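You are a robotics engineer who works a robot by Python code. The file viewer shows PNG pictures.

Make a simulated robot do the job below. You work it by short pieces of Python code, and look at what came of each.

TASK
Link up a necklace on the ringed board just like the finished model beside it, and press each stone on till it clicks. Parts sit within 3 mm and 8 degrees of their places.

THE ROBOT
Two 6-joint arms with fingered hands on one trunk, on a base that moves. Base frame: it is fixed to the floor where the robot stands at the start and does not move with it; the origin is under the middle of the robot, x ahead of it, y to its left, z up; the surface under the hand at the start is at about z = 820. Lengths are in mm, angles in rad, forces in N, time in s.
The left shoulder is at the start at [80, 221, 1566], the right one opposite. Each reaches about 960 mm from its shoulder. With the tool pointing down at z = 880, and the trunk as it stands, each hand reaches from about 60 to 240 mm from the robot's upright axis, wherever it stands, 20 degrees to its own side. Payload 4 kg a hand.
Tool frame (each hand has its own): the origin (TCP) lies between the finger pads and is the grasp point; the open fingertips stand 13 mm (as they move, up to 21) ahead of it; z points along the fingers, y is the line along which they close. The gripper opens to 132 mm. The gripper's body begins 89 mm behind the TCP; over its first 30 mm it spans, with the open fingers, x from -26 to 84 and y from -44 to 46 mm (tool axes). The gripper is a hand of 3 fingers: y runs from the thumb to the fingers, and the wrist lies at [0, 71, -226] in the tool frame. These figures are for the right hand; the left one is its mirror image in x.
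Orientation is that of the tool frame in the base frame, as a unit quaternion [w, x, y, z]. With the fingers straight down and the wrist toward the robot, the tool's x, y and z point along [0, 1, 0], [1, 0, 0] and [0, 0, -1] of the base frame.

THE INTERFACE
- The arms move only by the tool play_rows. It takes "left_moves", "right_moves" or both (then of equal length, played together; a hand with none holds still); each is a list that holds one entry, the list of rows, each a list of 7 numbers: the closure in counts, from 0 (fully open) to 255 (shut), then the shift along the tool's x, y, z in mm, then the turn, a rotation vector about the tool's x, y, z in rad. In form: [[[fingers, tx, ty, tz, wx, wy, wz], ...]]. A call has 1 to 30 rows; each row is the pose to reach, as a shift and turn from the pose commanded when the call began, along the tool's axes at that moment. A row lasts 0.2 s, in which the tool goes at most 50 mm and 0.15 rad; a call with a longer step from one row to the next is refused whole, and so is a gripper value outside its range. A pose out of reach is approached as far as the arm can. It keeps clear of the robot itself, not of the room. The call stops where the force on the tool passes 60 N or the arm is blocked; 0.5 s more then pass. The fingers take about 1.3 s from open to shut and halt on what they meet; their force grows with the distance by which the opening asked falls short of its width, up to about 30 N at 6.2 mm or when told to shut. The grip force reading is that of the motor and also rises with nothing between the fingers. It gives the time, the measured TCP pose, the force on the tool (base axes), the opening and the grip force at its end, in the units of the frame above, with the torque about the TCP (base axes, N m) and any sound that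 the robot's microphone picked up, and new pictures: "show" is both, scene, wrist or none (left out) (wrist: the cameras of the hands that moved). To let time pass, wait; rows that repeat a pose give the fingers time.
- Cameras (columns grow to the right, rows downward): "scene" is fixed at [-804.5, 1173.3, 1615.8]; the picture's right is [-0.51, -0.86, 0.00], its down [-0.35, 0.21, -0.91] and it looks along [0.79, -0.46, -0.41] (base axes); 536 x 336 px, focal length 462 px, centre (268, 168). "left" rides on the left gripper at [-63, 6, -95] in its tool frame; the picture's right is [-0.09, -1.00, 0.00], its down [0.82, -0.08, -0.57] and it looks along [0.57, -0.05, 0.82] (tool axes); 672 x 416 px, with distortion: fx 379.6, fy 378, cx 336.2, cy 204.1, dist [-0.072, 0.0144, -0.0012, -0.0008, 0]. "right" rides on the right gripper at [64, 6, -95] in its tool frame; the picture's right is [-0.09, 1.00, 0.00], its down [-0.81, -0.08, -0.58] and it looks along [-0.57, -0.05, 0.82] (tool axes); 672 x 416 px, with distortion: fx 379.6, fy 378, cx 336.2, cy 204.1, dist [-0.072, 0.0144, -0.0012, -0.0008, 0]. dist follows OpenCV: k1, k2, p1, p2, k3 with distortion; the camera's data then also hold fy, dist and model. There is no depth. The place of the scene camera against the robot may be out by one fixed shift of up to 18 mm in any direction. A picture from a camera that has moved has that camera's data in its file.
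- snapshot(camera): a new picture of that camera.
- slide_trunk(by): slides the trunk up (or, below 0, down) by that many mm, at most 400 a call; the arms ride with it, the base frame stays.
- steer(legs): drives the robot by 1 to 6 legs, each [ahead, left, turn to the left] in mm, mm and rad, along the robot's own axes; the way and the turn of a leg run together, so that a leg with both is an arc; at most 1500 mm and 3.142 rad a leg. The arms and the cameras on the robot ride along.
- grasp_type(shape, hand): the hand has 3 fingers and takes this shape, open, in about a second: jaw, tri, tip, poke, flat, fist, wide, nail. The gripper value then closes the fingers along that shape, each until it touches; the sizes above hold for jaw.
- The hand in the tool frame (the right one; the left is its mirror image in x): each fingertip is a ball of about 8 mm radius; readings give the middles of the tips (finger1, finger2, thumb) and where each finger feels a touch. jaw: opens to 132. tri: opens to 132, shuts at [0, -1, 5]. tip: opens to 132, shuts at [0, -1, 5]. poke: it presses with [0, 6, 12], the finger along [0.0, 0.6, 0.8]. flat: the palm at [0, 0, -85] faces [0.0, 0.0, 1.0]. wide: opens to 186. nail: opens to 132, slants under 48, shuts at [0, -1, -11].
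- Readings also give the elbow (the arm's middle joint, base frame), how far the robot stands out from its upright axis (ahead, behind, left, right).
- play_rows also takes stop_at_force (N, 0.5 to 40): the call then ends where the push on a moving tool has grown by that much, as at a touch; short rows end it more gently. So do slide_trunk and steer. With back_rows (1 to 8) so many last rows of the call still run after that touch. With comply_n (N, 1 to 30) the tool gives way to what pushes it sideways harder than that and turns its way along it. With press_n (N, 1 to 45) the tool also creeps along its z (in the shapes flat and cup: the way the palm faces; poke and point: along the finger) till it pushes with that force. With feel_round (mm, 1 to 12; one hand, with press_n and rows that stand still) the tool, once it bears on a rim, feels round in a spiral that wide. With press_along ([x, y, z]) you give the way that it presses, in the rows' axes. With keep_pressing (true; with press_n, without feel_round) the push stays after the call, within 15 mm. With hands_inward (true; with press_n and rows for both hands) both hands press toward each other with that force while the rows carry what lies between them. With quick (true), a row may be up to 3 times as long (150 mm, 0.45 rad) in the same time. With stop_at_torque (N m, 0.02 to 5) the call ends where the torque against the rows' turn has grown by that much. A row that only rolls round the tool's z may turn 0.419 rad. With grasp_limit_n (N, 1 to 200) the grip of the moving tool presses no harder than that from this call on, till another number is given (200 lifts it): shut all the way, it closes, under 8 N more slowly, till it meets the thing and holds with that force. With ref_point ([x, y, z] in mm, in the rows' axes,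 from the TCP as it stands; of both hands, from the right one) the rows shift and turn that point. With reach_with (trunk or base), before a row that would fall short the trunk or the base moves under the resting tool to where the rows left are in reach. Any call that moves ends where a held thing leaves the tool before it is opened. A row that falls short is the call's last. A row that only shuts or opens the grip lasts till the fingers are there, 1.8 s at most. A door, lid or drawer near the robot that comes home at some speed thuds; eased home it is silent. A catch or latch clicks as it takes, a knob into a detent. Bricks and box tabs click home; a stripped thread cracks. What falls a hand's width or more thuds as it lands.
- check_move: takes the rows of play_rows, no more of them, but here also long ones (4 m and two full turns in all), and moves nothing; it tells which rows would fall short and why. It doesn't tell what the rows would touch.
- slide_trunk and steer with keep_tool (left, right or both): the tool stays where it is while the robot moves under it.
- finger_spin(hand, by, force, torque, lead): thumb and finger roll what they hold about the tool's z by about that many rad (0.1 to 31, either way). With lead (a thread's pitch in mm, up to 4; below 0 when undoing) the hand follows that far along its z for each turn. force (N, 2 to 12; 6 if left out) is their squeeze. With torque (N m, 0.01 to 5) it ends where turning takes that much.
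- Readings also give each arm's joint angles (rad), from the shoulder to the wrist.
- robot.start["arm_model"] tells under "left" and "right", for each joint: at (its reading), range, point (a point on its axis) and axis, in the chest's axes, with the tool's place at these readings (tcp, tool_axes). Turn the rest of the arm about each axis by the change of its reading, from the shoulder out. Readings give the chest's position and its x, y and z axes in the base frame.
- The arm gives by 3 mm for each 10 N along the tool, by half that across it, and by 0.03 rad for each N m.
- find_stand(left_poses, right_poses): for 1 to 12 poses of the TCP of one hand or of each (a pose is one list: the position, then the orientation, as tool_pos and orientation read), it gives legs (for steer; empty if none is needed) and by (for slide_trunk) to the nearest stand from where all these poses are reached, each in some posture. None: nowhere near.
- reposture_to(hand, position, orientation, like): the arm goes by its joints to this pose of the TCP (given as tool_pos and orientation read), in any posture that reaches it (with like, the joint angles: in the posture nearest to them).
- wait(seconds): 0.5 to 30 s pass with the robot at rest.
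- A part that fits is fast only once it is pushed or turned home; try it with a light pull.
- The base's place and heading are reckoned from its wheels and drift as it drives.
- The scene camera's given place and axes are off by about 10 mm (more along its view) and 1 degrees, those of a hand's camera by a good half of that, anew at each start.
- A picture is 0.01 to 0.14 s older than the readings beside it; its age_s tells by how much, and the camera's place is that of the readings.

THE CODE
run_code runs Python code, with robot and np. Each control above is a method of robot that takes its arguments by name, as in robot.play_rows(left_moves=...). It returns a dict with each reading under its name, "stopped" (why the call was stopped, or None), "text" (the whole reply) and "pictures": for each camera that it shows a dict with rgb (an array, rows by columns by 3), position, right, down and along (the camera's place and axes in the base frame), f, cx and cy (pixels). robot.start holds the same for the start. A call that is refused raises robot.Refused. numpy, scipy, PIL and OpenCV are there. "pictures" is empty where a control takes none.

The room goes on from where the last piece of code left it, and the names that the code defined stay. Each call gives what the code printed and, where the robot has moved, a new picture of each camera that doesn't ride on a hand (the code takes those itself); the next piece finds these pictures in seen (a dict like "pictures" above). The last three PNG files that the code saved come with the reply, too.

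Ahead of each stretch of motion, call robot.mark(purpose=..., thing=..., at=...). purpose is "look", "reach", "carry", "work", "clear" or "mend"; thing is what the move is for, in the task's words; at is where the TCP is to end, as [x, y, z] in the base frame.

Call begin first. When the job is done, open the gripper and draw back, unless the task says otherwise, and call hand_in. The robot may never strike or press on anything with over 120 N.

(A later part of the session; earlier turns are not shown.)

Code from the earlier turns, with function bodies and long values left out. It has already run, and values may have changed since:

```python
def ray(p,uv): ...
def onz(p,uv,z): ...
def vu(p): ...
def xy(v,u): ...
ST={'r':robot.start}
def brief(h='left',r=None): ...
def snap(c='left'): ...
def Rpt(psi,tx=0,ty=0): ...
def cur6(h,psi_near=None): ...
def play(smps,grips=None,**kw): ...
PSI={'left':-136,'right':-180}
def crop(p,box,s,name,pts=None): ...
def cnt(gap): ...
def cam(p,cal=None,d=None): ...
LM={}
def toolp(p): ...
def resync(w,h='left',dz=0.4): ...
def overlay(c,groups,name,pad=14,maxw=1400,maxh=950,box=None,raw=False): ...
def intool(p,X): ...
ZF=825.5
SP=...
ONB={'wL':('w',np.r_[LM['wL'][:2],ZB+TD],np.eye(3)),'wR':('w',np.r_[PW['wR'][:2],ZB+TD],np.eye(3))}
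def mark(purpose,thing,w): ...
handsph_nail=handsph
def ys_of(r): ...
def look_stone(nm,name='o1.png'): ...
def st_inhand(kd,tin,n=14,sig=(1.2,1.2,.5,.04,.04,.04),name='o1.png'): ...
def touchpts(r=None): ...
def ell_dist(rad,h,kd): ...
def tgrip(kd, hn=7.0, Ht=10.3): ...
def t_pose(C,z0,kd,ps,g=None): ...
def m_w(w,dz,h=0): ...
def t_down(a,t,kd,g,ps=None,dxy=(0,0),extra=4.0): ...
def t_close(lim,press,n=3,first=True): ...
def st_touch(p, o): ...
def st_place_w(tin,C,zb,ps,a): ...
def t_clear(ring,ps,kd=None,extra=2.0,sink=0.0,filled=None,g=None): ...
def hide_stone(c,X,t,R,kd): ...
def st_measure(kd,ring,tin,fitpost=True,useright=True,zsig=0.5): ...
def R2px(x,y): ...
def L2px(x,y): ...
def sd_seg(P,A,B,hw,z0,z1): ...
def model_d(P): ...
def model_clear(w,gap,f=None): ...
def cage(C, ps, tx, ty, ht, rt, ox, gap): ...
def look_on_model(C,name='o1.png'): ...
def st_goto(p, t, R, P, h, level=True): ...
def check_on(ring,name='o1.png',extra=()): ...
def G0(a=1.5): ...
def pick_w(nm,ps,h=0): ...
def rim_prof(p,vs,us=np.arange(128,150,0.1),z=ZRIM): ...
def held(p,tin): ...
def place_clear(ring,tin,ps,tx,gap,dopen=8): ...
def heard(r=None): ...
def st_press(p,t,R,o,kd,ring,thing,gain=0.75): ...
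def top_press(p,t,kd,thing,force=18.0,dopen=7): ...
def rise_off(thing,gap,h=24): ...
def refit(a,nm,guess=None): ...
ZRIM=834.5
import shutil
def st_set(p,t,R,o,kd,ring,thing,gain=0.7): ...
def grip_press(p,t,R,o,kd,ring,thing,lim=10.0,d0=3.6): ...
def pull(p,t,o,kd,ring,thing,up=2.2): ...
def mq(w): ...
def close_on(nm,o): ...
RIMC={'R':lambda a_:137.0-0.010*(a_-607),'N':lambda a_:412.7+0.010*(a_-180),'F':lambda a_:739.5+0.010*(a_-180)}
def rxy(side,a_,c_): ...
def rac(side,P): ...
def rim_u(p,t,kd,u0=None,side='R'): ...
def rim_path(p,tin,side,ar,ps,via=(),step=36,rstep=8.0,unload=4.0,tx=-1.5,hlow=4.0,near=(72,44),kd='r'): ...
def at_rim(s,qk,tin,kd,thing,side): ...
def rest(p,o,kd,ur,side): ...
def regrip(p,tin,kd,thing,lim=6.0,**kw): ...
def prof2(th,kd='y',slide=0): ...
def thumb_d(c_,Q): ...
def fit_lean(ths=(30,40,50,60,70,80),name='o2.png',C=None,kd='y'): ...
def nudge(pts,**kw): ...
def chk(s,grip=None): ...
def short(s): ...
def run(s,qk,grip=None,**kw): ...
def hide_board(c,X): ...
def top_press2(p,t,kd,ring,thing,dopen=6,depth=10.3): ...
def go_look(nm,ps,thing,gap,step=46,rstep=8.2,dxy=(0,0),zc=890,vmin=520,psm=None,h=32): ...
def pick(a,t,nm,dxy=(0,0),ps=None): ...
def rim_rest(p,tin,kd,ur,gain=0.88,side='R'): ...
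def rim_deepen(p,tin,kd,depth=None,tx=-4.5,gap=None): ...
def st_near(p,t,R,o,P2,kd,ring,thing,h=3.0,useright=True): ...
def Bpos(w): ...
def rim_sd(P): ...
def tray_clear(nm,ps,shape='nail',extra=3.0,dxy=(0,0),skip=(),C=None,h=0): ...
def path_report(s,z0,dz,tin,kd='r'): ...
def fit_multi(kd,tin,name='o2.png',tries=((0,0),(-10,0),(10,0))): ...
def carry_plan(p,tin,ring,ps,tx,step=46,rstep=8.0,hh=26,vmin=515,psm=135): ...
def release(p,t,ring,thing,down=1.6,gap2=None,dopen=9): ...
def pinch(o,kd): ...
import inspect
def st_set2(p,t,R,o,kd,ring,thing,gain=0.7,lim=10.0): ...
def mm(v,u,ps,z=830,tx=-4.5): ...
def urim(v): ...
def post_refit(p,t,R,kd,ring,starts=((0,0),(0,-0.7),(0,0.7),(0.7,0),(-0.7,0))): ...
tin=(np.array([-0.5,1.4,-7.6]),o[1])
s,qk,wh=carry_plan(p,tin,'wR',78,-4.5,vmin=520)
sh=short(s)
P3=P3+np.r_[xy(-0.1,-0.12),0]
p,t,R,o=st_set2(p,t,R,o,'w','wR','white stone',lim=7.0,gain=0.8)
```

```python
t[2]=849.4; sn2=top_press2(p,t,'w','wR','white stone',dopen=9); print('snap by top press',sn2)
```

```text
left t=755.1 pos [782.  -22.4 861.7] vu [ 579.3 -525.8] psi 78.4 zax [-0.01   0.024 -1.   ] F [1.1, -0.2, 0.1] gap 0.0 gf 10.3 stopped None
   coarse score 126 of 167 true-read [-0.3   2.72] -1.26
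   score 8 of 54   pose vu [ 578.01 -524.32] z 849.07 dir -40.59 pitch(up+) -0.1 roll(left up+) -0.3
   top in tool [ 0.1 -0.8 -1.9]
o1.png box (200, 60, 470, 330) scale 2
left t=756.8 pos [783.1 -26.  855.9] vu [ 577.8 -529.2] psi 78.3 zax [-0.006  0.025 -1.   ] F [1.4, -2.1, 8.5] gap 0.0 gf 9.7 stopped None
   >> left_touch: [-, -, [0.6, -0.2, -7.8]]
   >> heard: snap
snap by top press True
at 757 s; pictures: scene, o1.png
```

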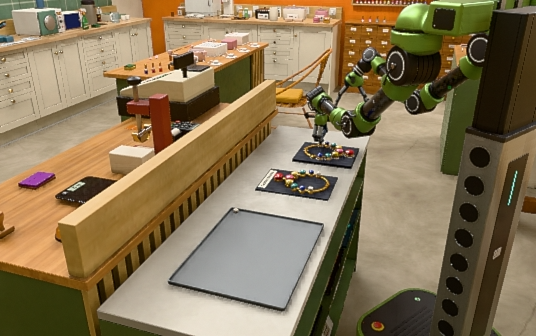

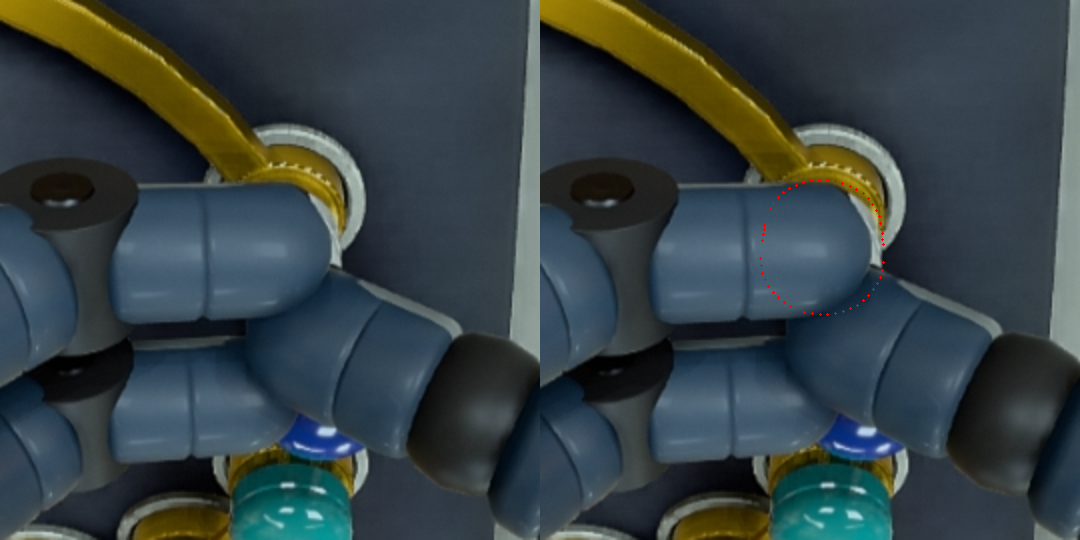

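```python
rise_off('white stone',20,h=28)
p=check_on('wR',extra=('bR','tR'))
print(vu(SP['w1']))
```

```text
left t=758.1 pos [782.6 -24.3 879.2] vu [ 578.5 -527.6] psi 78.3 zax [-0.011  0.026 -1.   ] F [0.1, 0.3, 1.5] gap 19.7 gf 0.1 stopped None
   coarse score 182 of 242 true-read [-0.91  3.26] -0.27
   score 43 of 54   pose vu [ 577.5  -523.86] z 848.81 dir -40.59 pitch(up+) 0.3 roll(left up+) 0.2
   wR stone - ring [0.5 0.3] z 848.8 if seated [0.2 0.3]
   score 37 of 54   pose vu [ 546.83 -527.9 ] z 848.56 dir -40.59 pitch(up+) -0.2 roll(left up+) -0.2
   bR stone - ring [0.4 0.6] z 848.6 if seated [0.2 0.6]
   score 50 of 55   pose vu [ 514.4  -518.86] z 848.48 dir -40.59 pitch(up+) -0.1 roll(left up+) 0.0
   tR stone - ring [ 0.2 -0.2] z 848.5 if seated [ 0.  -0.1]
o1.png box (136, 0, 536, 330) scale 2
[715.5 145.3]
at 758 s; pictures: scene, o1.png
```

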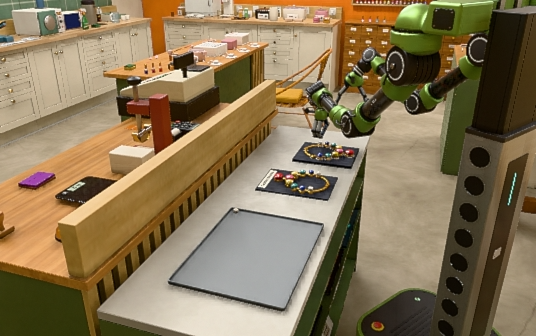

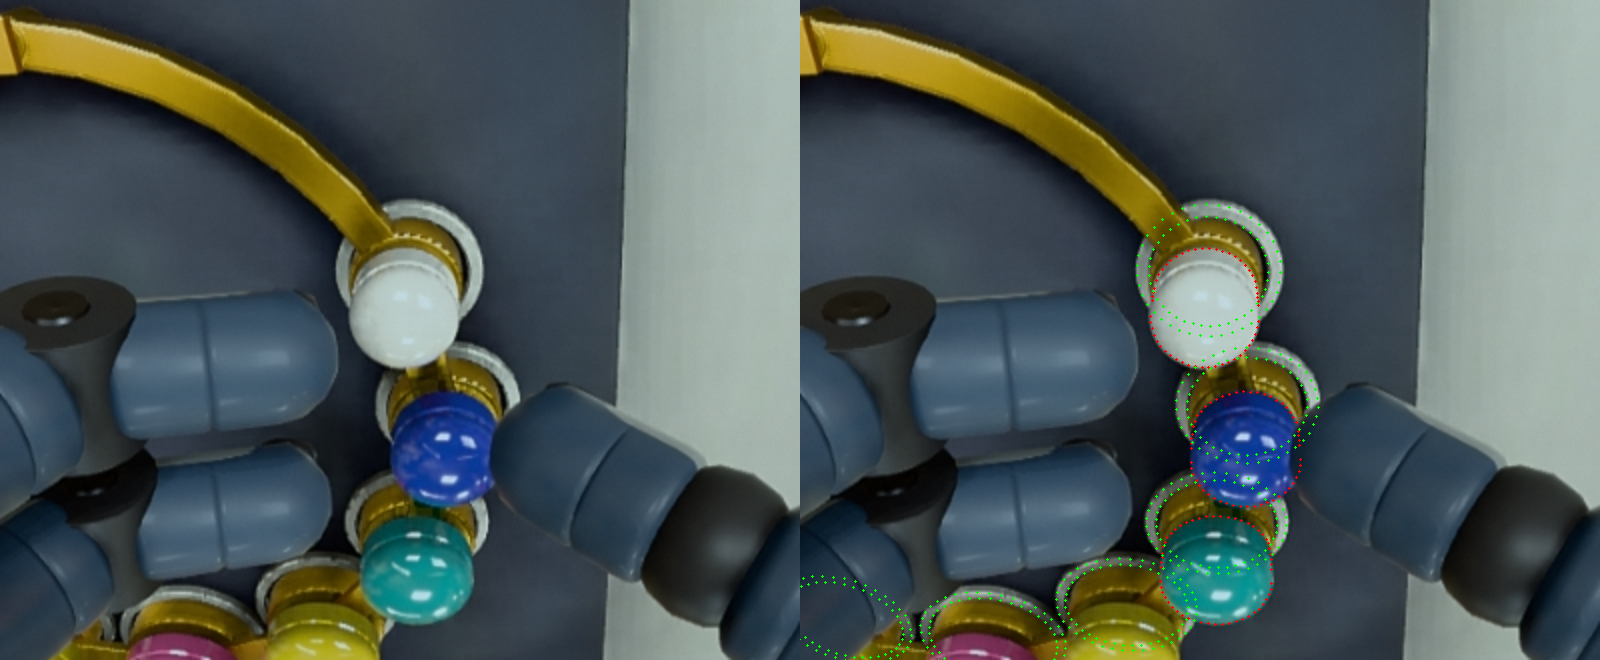

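```python
sc=snap('scene'); crop(sc,(60,70,340,336),5,'o1.png')
cs=cam(sc) if False else sc
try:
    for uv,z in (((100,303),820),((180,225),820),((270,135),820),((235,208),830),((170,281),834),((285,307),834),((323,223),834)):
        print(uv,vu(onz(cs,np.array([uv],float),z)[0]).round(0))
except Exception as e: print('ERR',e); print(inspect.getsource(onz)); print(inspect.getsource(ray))
S=handsph_nail(20); print(S.round(0))
```

```text
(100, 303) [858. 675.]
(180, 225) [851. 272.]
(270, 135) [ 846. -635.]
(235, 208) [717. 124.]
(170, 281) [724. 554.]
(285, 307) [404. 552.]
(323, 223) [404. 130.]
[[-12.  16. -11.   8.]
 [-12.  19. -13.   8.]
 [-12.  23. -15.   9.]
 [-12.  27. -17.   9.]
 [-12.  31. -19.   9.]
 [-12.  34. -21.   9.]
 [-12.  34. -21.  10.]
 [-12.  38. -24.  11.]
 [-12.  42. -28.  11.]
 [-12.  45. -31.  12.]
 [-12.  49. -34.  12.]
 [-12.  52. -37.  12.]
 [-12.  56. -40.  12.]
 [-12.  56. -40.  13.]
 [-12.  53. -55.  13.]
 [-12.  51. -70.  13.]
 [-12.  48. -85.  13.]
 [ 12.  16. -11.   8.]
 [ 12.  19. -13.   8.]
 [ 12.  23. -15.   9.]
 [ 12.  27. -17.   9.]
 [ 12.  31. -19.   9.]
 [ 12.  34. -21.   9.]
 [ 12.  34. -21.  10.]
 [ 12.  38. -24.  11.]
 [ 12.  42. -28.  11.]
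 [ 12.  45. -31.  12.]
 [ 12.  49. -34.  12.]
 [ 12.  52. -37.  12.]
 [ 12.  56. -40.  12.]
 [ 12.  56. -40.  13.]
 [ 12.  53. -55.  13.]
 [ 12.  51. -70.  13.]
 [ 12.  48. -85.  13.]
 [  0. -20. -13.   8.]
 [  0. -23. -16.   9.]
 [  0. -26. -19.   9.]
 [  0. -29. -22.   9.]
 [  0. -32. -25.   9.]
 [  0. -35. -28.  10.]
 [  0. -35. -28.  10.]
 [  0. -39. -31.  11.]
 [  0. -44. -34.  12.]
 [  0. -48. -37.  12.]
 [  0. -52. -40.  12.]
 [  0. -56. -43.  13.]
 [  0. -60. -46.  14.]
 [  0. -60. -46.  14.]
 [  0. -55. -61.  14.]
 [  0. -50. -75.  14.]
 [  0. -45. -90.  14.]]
at 758 s; pictures: o1.png
```

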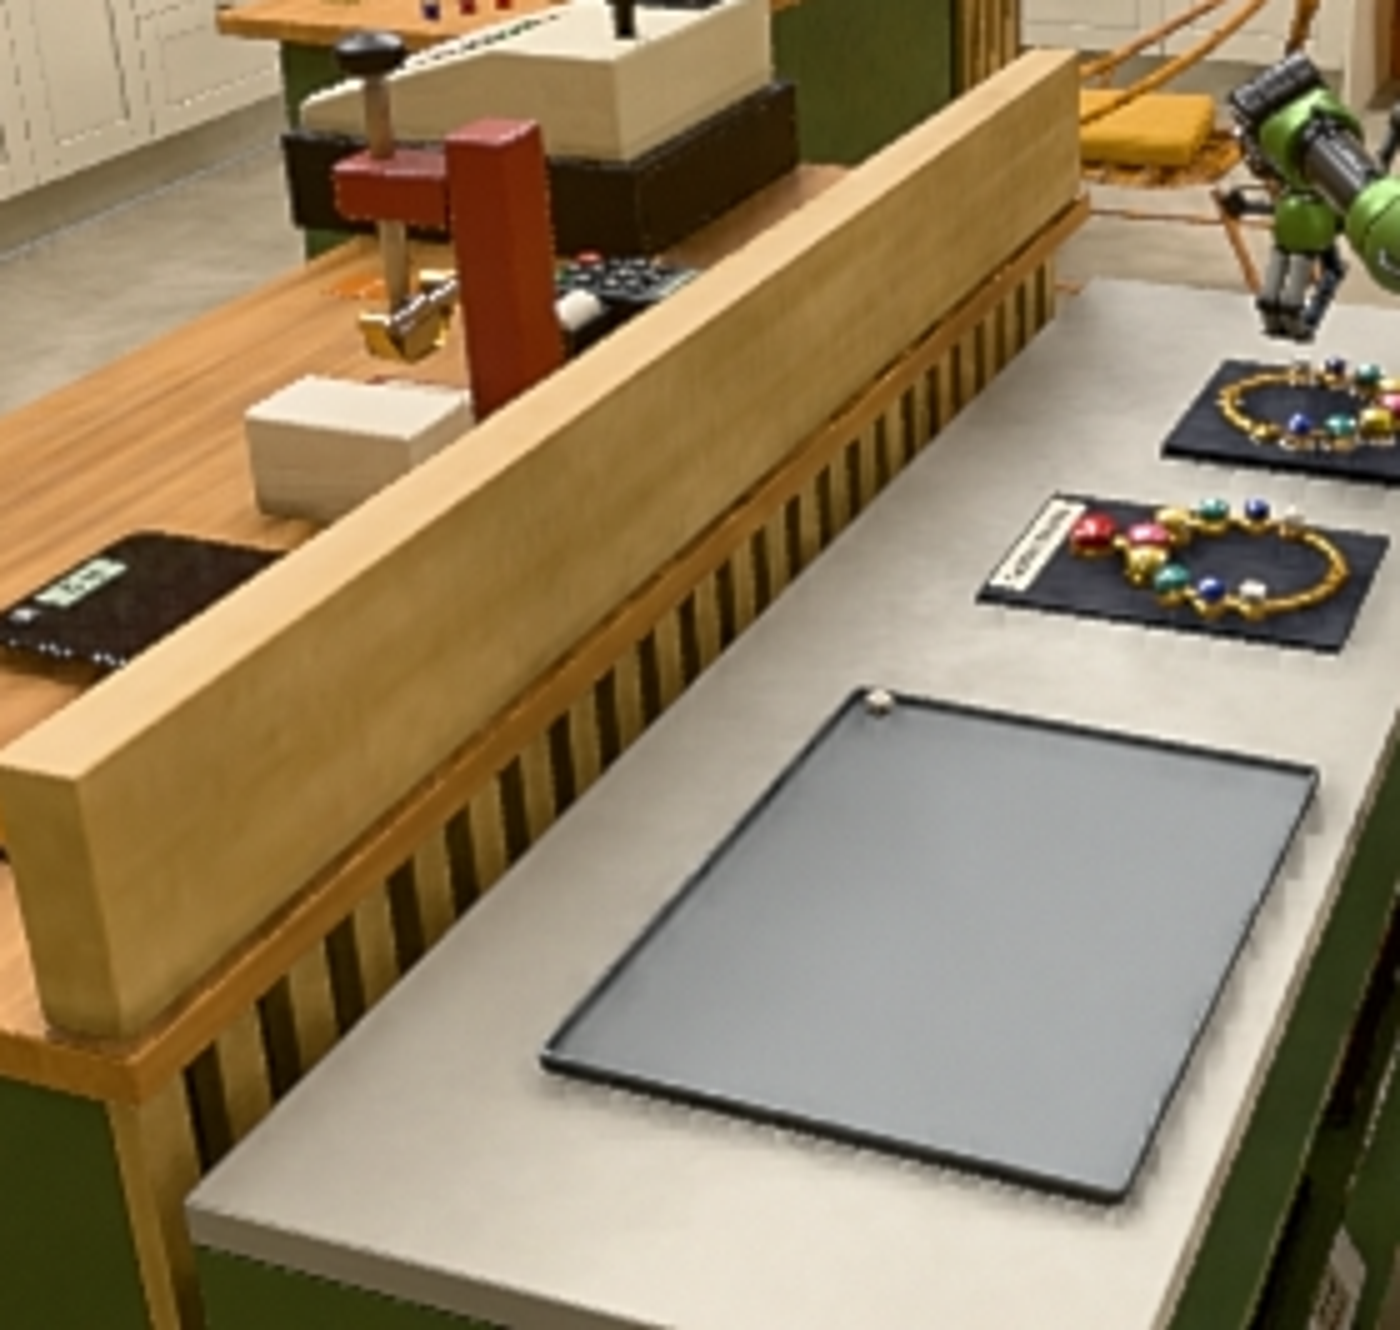

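```python
a,t,Dt=go_look('w1',152,'white stone',17,step=46,dxy=(1.5,-1),h=34,psm=135)
```

```text
rows 19 margin 0.35 max step 43 mm 0.085 rad
    False [(578, -527, 879, 78, -2), (590, -468, 885, 85, -2), (608, -383, 889, 94, -2), (626, -299, 889, 103, -2), (644, -214, 889, 112, -2), (662, -129, 889, 121, -2), (680, -45, 888, 130, -2), (697, 40, 879, 140, -2), (714, 119, 862, 149, -2), (719, 143, 857, 152, -2)]
left t=762.9 pos [448.  579.3 857.7] vu [717.1 148.5] psi -207.7 zax [-0.024 -0.004 -1.   ] F [0.4, -0.8, -0.5] gap 16.0 gf 0.0 stopped None
   score 29 of 54   pose vu [714.25 145.47] z 825.88 dir -40.59 pitch(up+) -0.0 roll(left up+) 0.0
   stone vu [714.2 145.4] in tool [ 3.65 -0.12 31.89] bias [-2.9  5.2] 0.7 [ 0.29  0.1  -0.1 ]
o1.png box (0, 0, 672, 416) scale 2
at 763 s; pictures: scene, o1.png
```

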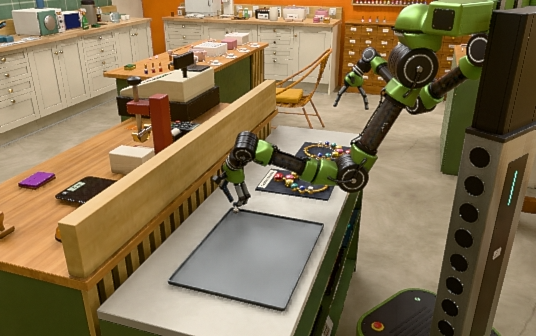

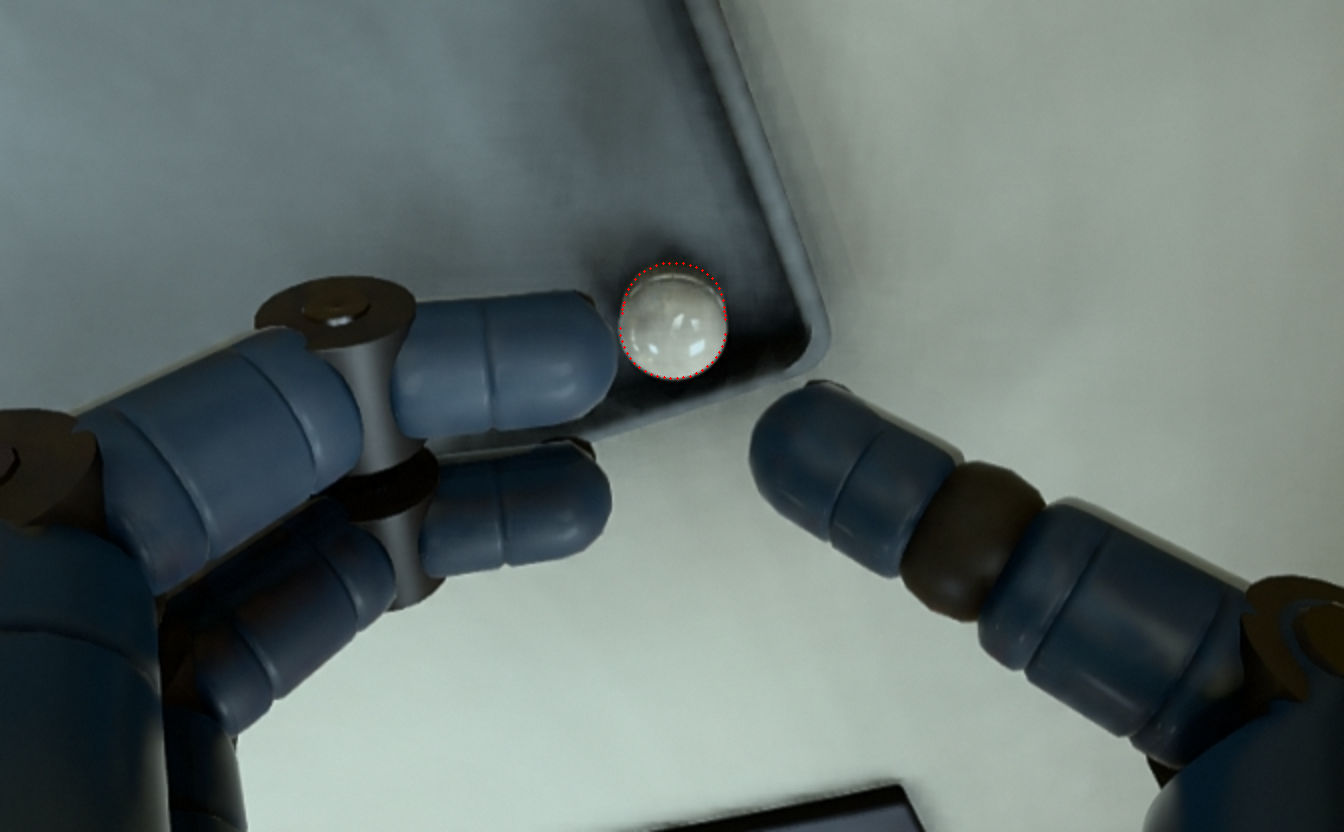

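```python
c=cam(a); crop(a,(280,90,440,230),8,'o1.png')
for nm,pts in (('far mid',((351,0),(369,50),(389,108),(406,152))),('right outer',((302,219),(330,211),(360,200),(390,190))),('right inner',((304,213),(330,205),(360,194.5),(390,185)))):
    print(nm,[vu(onz(c,np.array([uv],float),833.4)[0]).round(1) for uv in pts])
G_=[]
for (v0,u0) in ((739.3,131.5),):
    G_.append(np.array([np.r_[xy(v0+dc,u_),ZRIM-1.8] for u_ in np.arange(u0,u0+70,3) for dc in (-2.1,2.1)]))
    G_.append(np.array([np.r_[xy(v_,u0+dc),ZRIM-1.8] for v_ in np.arange(v0-60,v0,3) for dc in (-2.1,2.1)]))
overlay(c,G_,'o2.png',box=(270,20,440,240),raw=True,maxw=1600,maxh=1000); print(ST['r']['left_fingertips'])
```

```text
far mid [array([737.2, 189.6]), array([737.1, 175.8]), array([736.8, 157.5]), array([737.1, 141.1])]
right outer [array([693.5, 128.8]), array([704.6, 128.3]), array([716.4, 128.8]), array([727.6, 128.9])]
right inner [array([695.4, 131. ]), array([705.7, 130.8]), array([717.3, 131. ]), array([728.3, 130.9])]
o2.png box (270, 20, 440, 240) scale 4
[[-12.1, 16.1, -10.4], [11.9, 16.4, -10.1], [0.1, -17.5, -12.1]]
at 763 s; pictures: o1.png, o2.png
```

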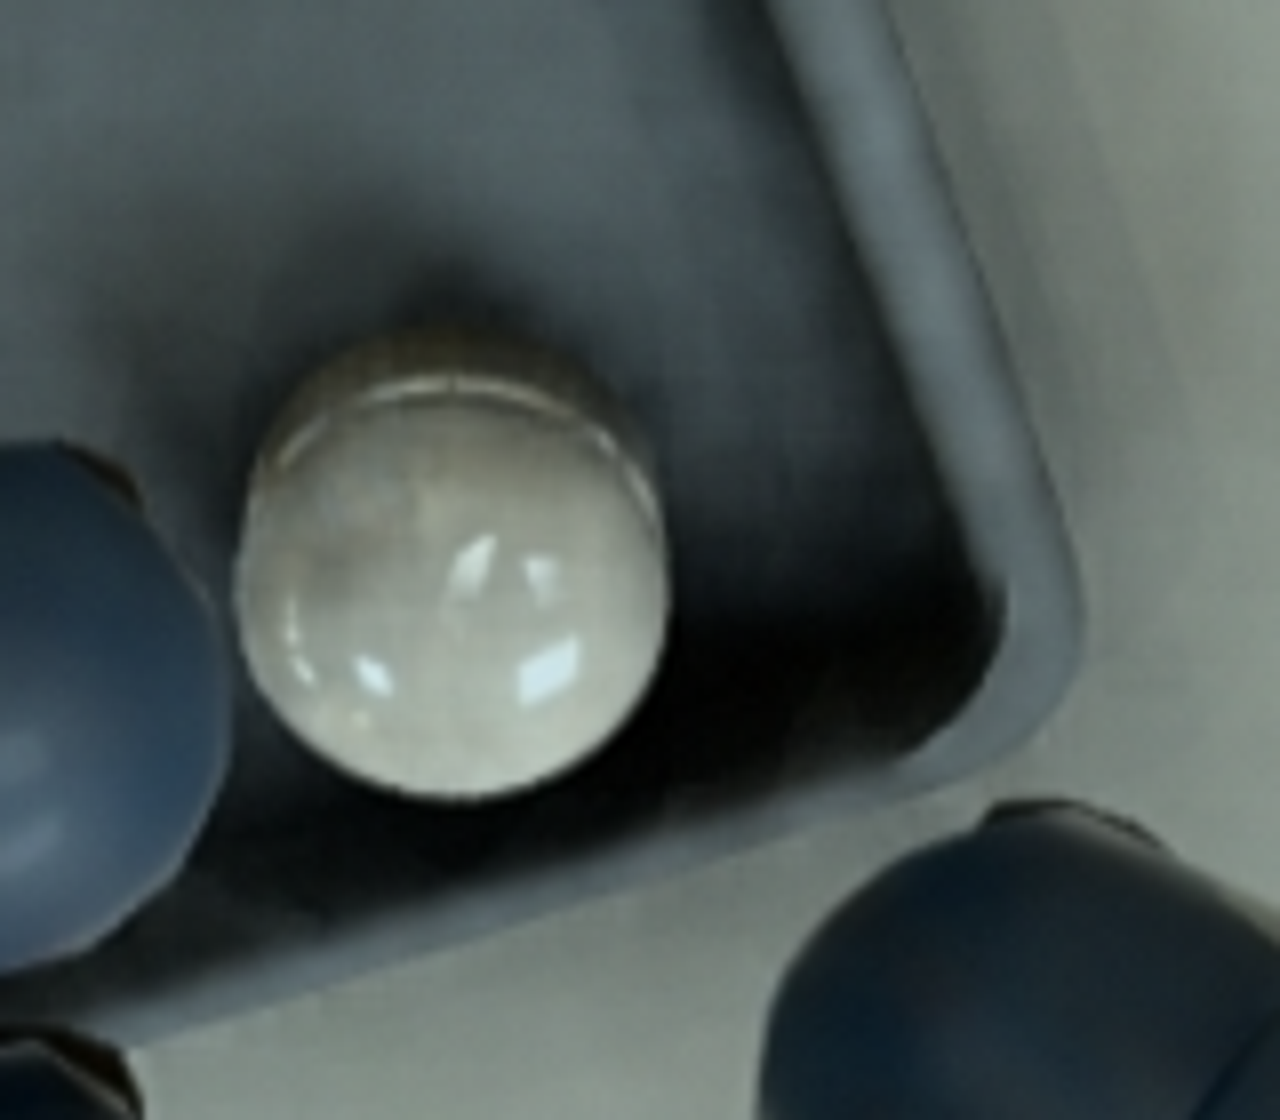

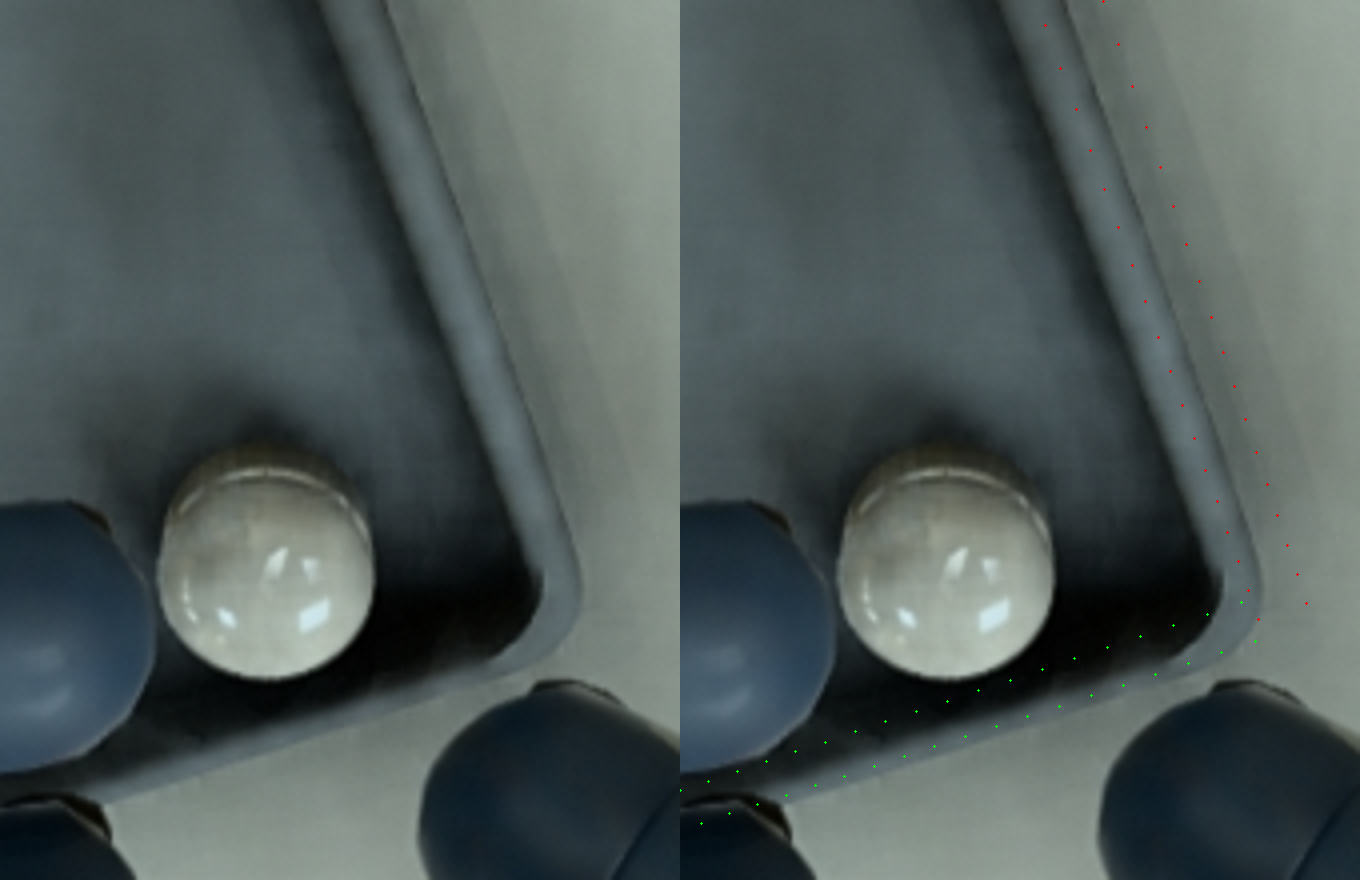

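```python
RIMC['F']=lambda u:737.0+0*u
tp,tR=toolp(a); w0=cur6('left',PSI['left']); w1=w0.copy(); Rt=Rpt(*w1[3:])
pT=t-Rt@[0,-1.3,-4.7]; pT[2]=830.3; w1[:3]+=pT-tp; print(vu(w1-w0).round(1),(w1-w0)[2].round(1))
mark('reach','white stone',np.r_[pT,0,0,0])
s=np.array([w1]*8); s[:,2]+=[23,17,11,6.5,3.5,1.6,0.5,0]; s[0,:2]=0.4*w0[:2]+0.6*w1[:2]
r=play({'left':s},stop_at_force=2.5); 
if r['stopped']: resync(w1,dz=0)
brief()
p=snap('left'); tp,tR=toolp(p); p,o=fit_multi('w',(intool(p,np.r_[SP['w1'],ZF]),tR.T),tries=()); crop(p,(186,60,486,330),3,'o1.png');
```

```text
[-3.5 -2.2] -27.3
left t=765.0 pos [446.6 573.3 832.9] vu [712.1 144.8] psi -207.7 zax [-0.024 -0.004 -1.   ] F [-0.3, -0.7, 0.6] gap 16.4 gf 0.1 stopped stopped in row 8 (left hand): the force on the tool changed by as much as was asked; the commanded pose now lies on the row's line, as far along as the tool got
   >> left_touch: [-, -, [4.9, -16.4, -1.7]]
   scores [44] in tool [-2.81 -2.33  6.15] axis in tool [-0.1  1.3] world vu [714.8 145.8] z 826.4 tilt 0.1
o2.png box (278, 115, 413, 256) scale 4
   touch (r,h) [None, None, (16.2, 7.5)] pads [(20.3, 17.0), (23.5, 16.7), (15.9, 17.9)]
at 765 s; pictures: scene, o2.png, o1.png
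```

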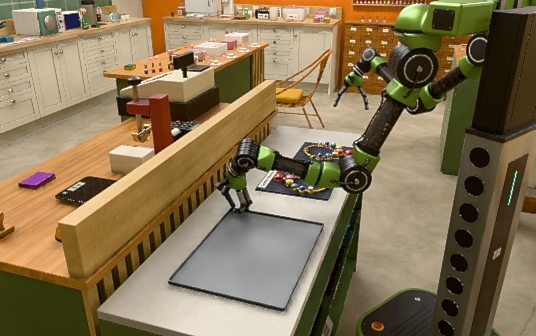

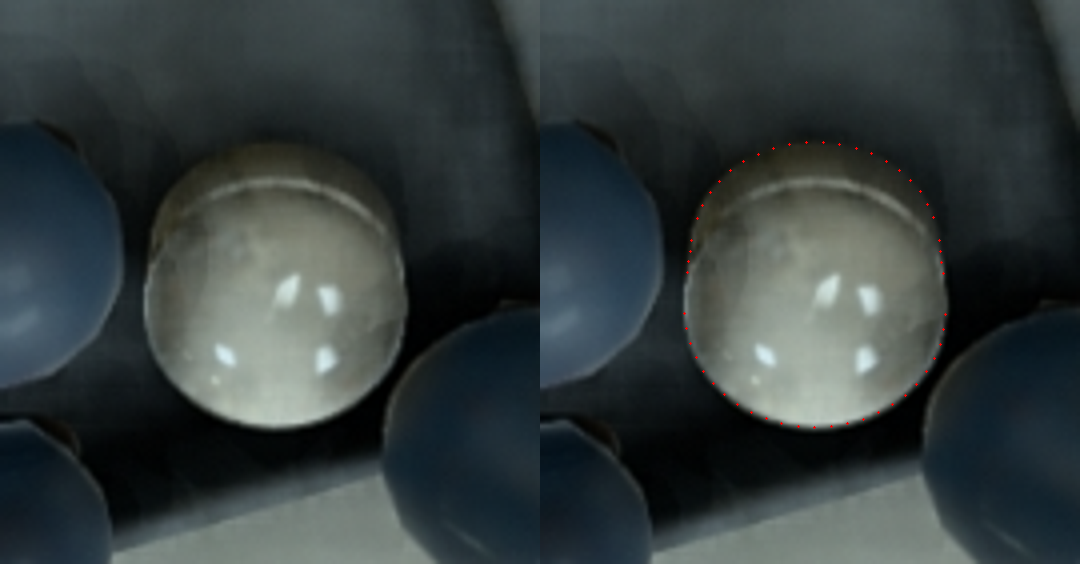

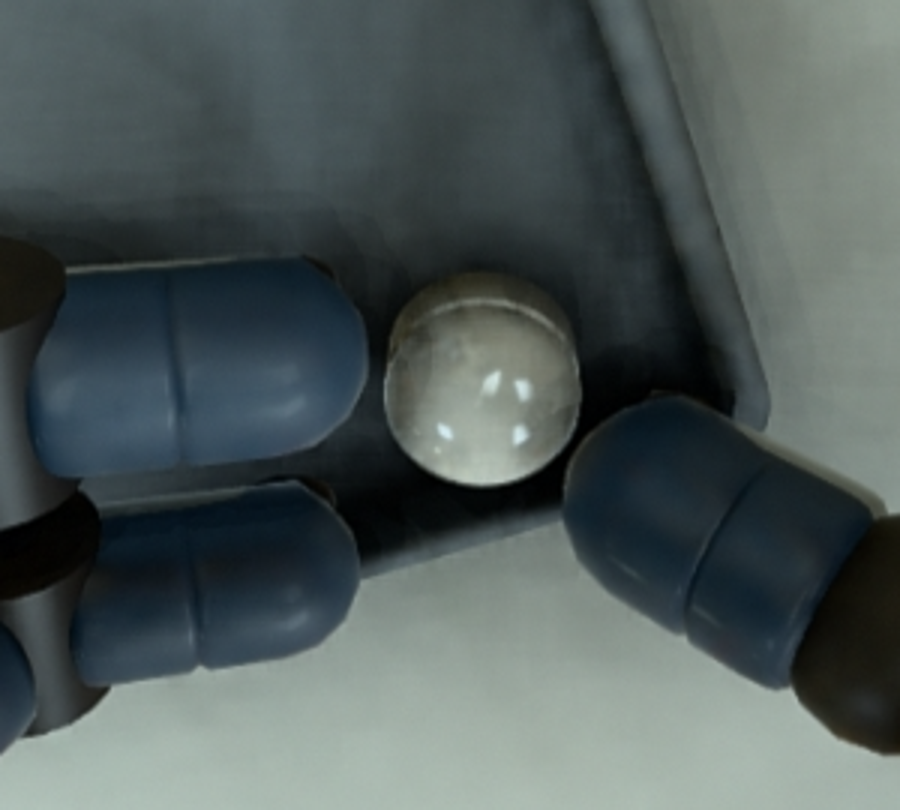

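```python
w0=cur6('left',PSI['left']); Rt=Rpt(*w0[3:]); X_,Y_=Rt[:2,0],Rt[:2,1]
pts=[(-1.6,-0.3,0.3,0,16),(-2.8,0,0.2,0,11),(-2.9,2.5,-0.5,0,8.5),(-3.1,7,-1.3,0,8.5),(-3.3,12,-1.8,0,8.5),(-3.5,17,-2,0,8.5),(-3.7,22,-2,0,8.5),(-3.8,25.5,-2,0,8.5),(-3.8,26,-2,4,19.5),(-3.8,26,-2,10,19.5),(-3.8,26,-2,13,19.5)]
s=np.array([w0+np.r_[x_*X_+y_*Y_,z_,dp,0,0] for x_,y_,z_,dp,g in pts]); mark('work','white stone',s[-1])
r=play({'left':s},{'left':[cnt(q[4]) for q in pts]},stop_at_force=3.5); PSI['left']=s[-1][3]; brief()
a=snap('left'); tp,tR=toolp(a); SP['w1']=(tp+tR@[0,0.7,0])[:2]; refit(a,'w1'); a,t,Dt=look_stone('w1')
```

```text
left t=767.7 pos [421.  572.3 830.7] vu [692.1 160.7] psi -194.9 zax [-0.024 -0.016 -1.   ] F [0.1, 0.1, -0.5] gap 19.5 gf 0.2 stopped None
   score 30 of 54   pose vu [692.5  158.06] z 825.50 dir -40.59 pitch(up+) -0.0 roll(left up+) 0.0
    w1 [692.5 158.1]
   score 31 of 54   pose vu [692.6 158.3] z 825.84 dir -40.59 pitch(up+) -0.0 roll(left up+) 0.0
   stone vu [692.6 158.2] in tool [ 1.86 -1.54  4.96] bias [-2.9  3.9] -0.2 [ 0.23 -0.07  0.14]
o1.png box (0, 0, 672, 416) scale 2
at 768 s; pictures: scene, o1.png
```

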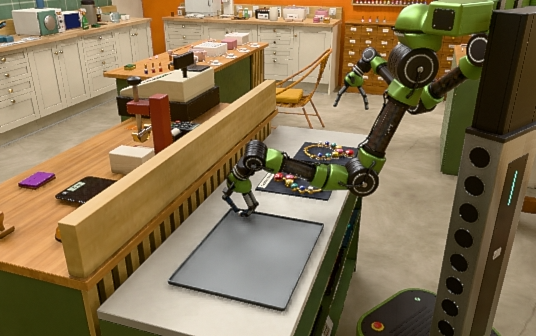

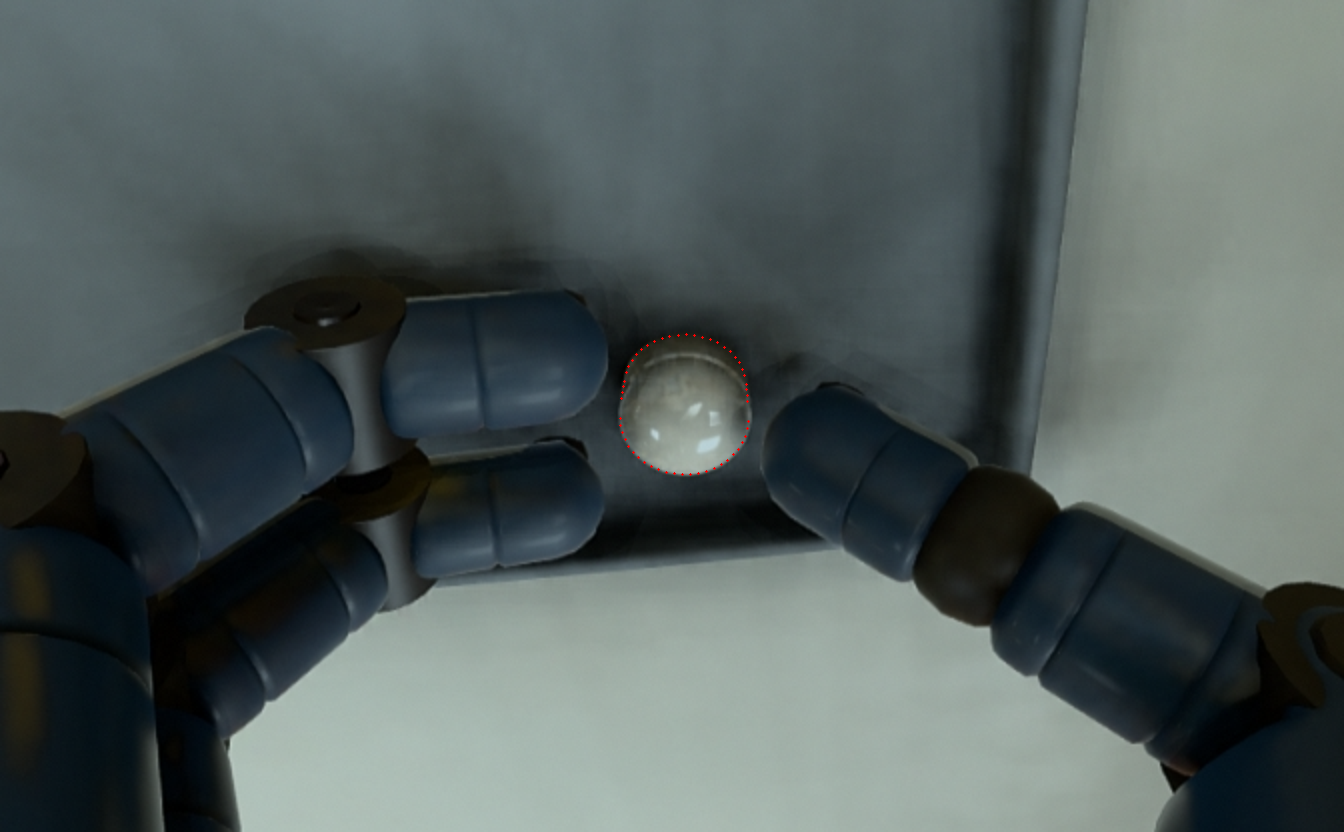

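```python
print(tray_clear('w1',165,extra=4.3)[1:])
mark('reach','white stone',pick_w('w1',165))
p,o=pick(a,t,'w1'); tin=o; print(ST['r']['left_fingertips'])
```

```text
(6.5, 'rim')
left t=769.6 pos [422.5 569.9 824.1] vu [691.6 157.9] psi -194.9 zax [-0.023 -0.014 -1.   ] F [0.0, -0.3, 1.3] gap 18.9 gf 0.1 stopped stopped in row 7 (left hand): the force on the tool changed by as much as was asked; the commanded pose now lies on the row's line, as far along as the tool got
   >> left_touch: [-, -, [-1.1, -16.7, -3.0]]
   scores [41, 36] in tool [-1.64  0.82 -2.48] axis in tool [0.1 1.4] world vu [691.9 159. ] z 827.0 tilt 0.1
o1.png box (264, 134, 403, 279) scale 4
   touch (r,h) [None, None, (17.5, 0.1)] pads [(20.1, 9.0), (21.4, 8.9), (18.4, 8.8)]
left t=771.3 pos [422.5 570.1 822.7] vu [691.8 158.1] psi -194.9 zax [-0.025 -0.013 -1.   ] F [-0.3, 0.2, 1.9] gap 10.0 gf 2.6 stopped None
   >> left_touch: [[-6.3, 7.1, -7.1], [7.2, 6.4, -6.9], [-0.5, -8.3, -9.1]]
left t=772.3 pos [424.5 571.1 822. ] vu [693.9 157.5] psi -194.9 zax [-0.021 -0.011 -1.   ] F [0.2, 0.1, 9.3] gap 10.8 gf 4.6 stopped None
   >> left_touch: [[-7.2, 7.3, -7.3], [7.3, 6.6, -6.8], [0.6, -9.0, -7.0]]
[[-11.6, 12.0, -10.7], [12.2, 12.2, -10.5], [-1.2, -13.5, -12.9]] [0.34, -0.2, 6.42]
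   scores [24, 21] in tool [-0.52  1.25 -3.58] axis in tool [0.1 1.4] world vu [691.8 158.8] z 825.7 tilt 0.2
o2.png box (261, 139, 401, 285) scale 4
   touch (r,h) [(9.0, 3.9), (9.4, 3.4), (10.4, 3.2)] pads [(15.3, 7.4), (16.7, 7.2), (15.0, 8.9)]
[[-11.6, 12.0, -10.7], [12.2, 12.2, -10.5], [-1.2, -13.5, -12.9]]
at 772 s; pictures: scene, o1.png, o2.png
```

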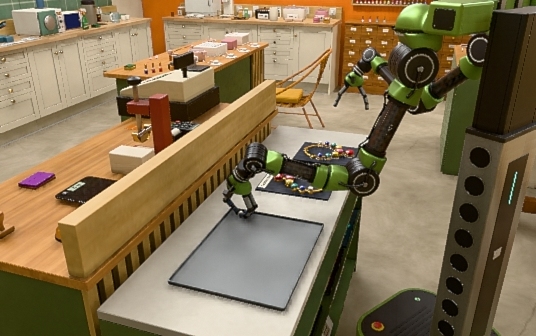

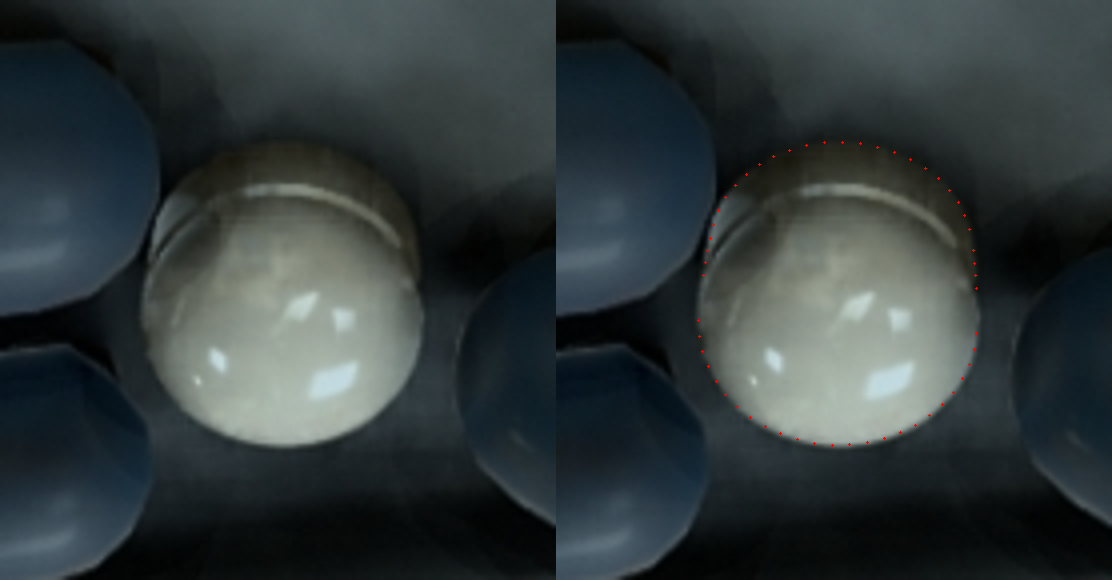

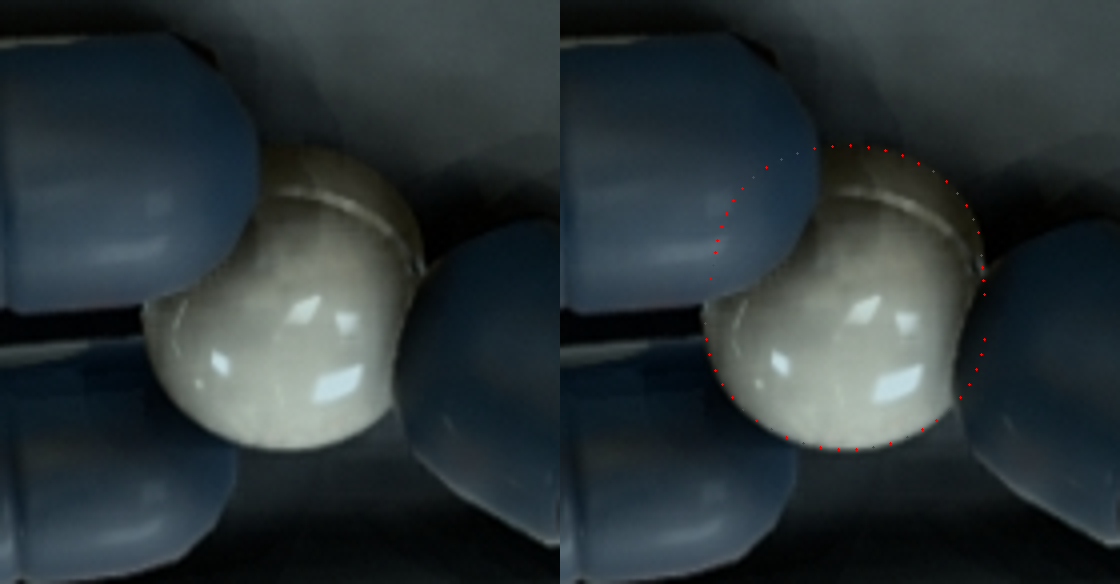

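```python
SP.pop('w1'); tin=(np.array([-0.4,1.3,-3.0]),o[1])
s,qk=rim_path(p,tin,'F',176,179,step=18,kd='w',unload=4.5,hlow=13.5); print(short(s))
```

```text
rows 6 margin 0.21 max step 16 mm 0.081 rad
    [(696, 156, 5.0, 165), (696, 156, 9.0, 165), (697, 156, 12.8, 165), (711, 162, 13.3, 170), (726, 168, 13.0, 174), (738, 173, 12.8, 178), (741, 174, 12.8, 179)] least clearance None rim 6.2
None
at 772 s; pictures: scene
```

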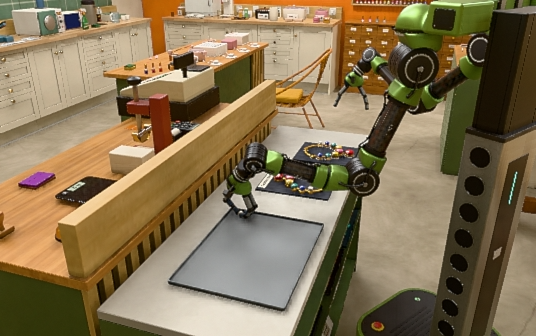

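```python
s[:,2]+=np.array([0,0.5,1,1,1,1,1])
p,o,ur=at_rim(s,qk,(tin[0]+[0,0,0.5],tin[1]),'w','white stone','F')
```

```text
left t=774.1 pos [443.8 614.5 835.6] vu [736.8 177.9] psi -180.7 zax [-0.014 -0.016 -1.   ] F [0.1, -0.1, -0.3] gap 10.0 gf 4.5 stopped None
   >> left_touch: [[-6.6, 6.6, -6.2], [7.7, 6.7, -6.7], [-0.2, -6.2, -9.8]]
   scores [32, 28, 27, 25] in tool [-0.9   1.13 -2.96] axis in tool [0.1 1.5] world vu [735.2 178.7] z 839.1 tilt 0.3
o1.png box (262, 137, 402, 283) scale 4
   touch (r,h) [(7.8, 3.4), (10.2, 3.9), (7.5, 6.6)] pads [(15.1, 8.0), (17.0, 7.9), (13.9, 8.4)]
   rim middle 737.51 n 7 of 7 res 0.11; stone - rim -2.30; base over rim 4.6
o3.png box (236, 20, 436, 396) scale 2
at 774 s; pictures: scene, o1.png, o3.png
```

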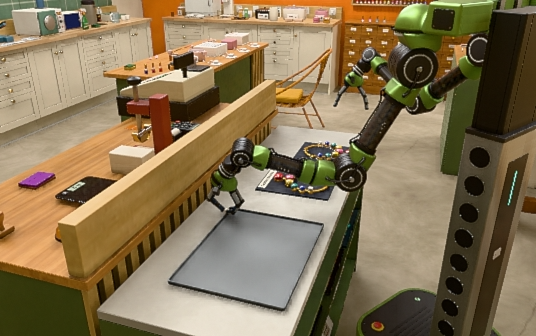

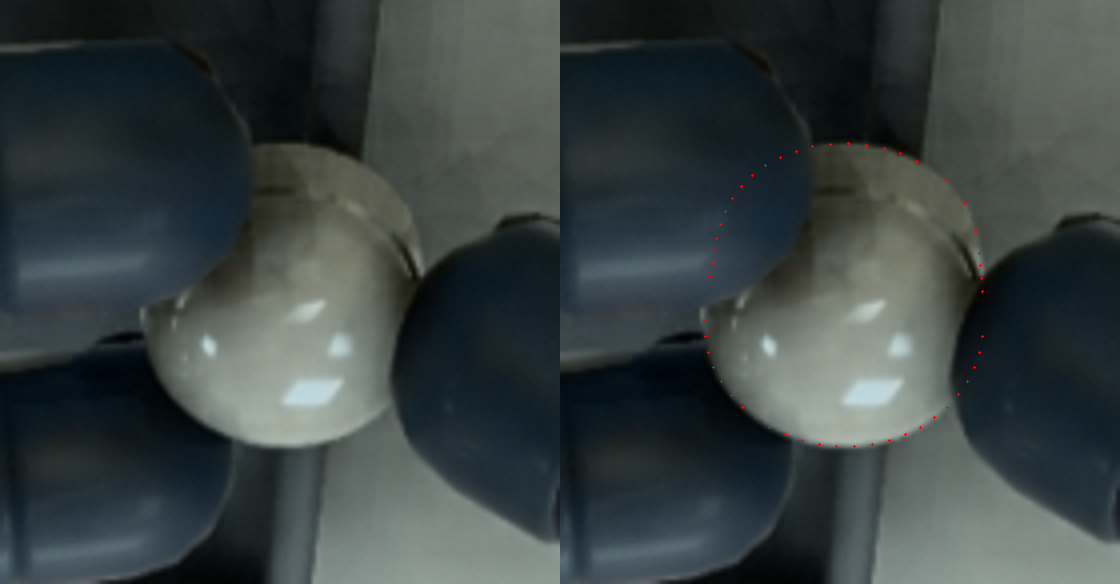

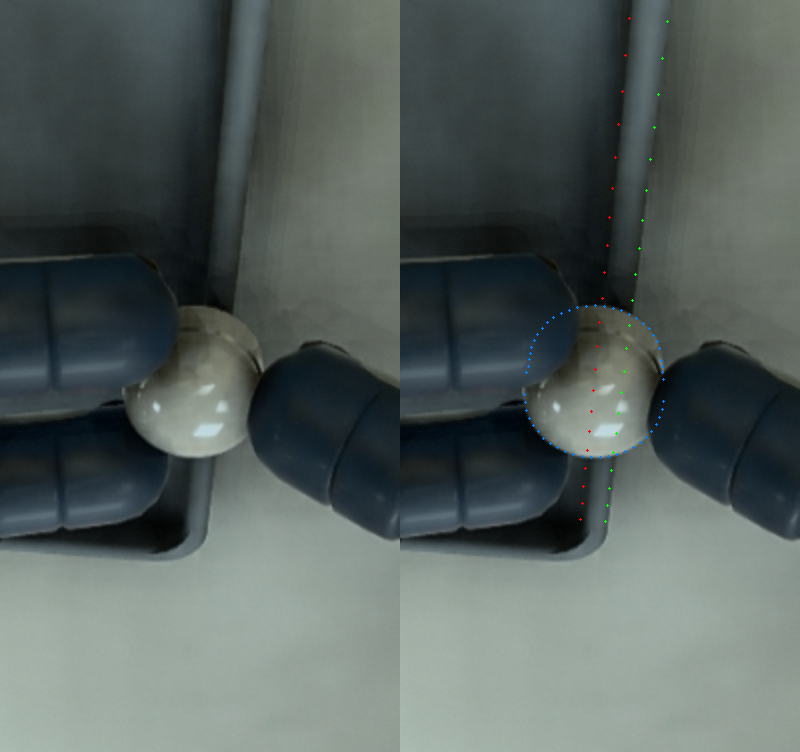

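```python
p,o,ur=rest(p,o,'w',ur+0.25,'F')
```

```text
left t=775.6 pos [446.5 614.5 831.7] vu [738.9 176.2] psi -180.7 zax [-0.014 -0.016 -1.   ] F [0.4, 0.4, 0.0] gap 10.0 gf 5.0 stopped stopped in row 5 (left hand): the force on the tool changed by as much as was asked; the commanded pose now lies on the row's line, as far along as the tool got
   >> left_touch: [[-7.0, 6.5, -5.5], [7.5, 7.2, -5.6], [-0.2, -6.8, -10.0]]
   scores [30, 26, 26, 25] in tool [-0.99  1.13 -3.22] axis in tool [0.1 1.5] world vu [737.7 178.1] z 835.1 tilt 0.3
o2.png box (262, 137, 402, 283) scale 4
   touch (r,h) [(8.0, 2.4), (10.4, 2.6), (8.1, 6.6)] pads [(15.1, 7.7), (17.1, 7.6), (14.1, 9.5)]
   rim middle 737.48 n 6 of 6 res 0.11; stone - rim 0.22; base over rim 0.6
o3.png box (236, 20, 436, 396) scale 2
at 776 s; pictures: scene, o2.png, o3.png
```

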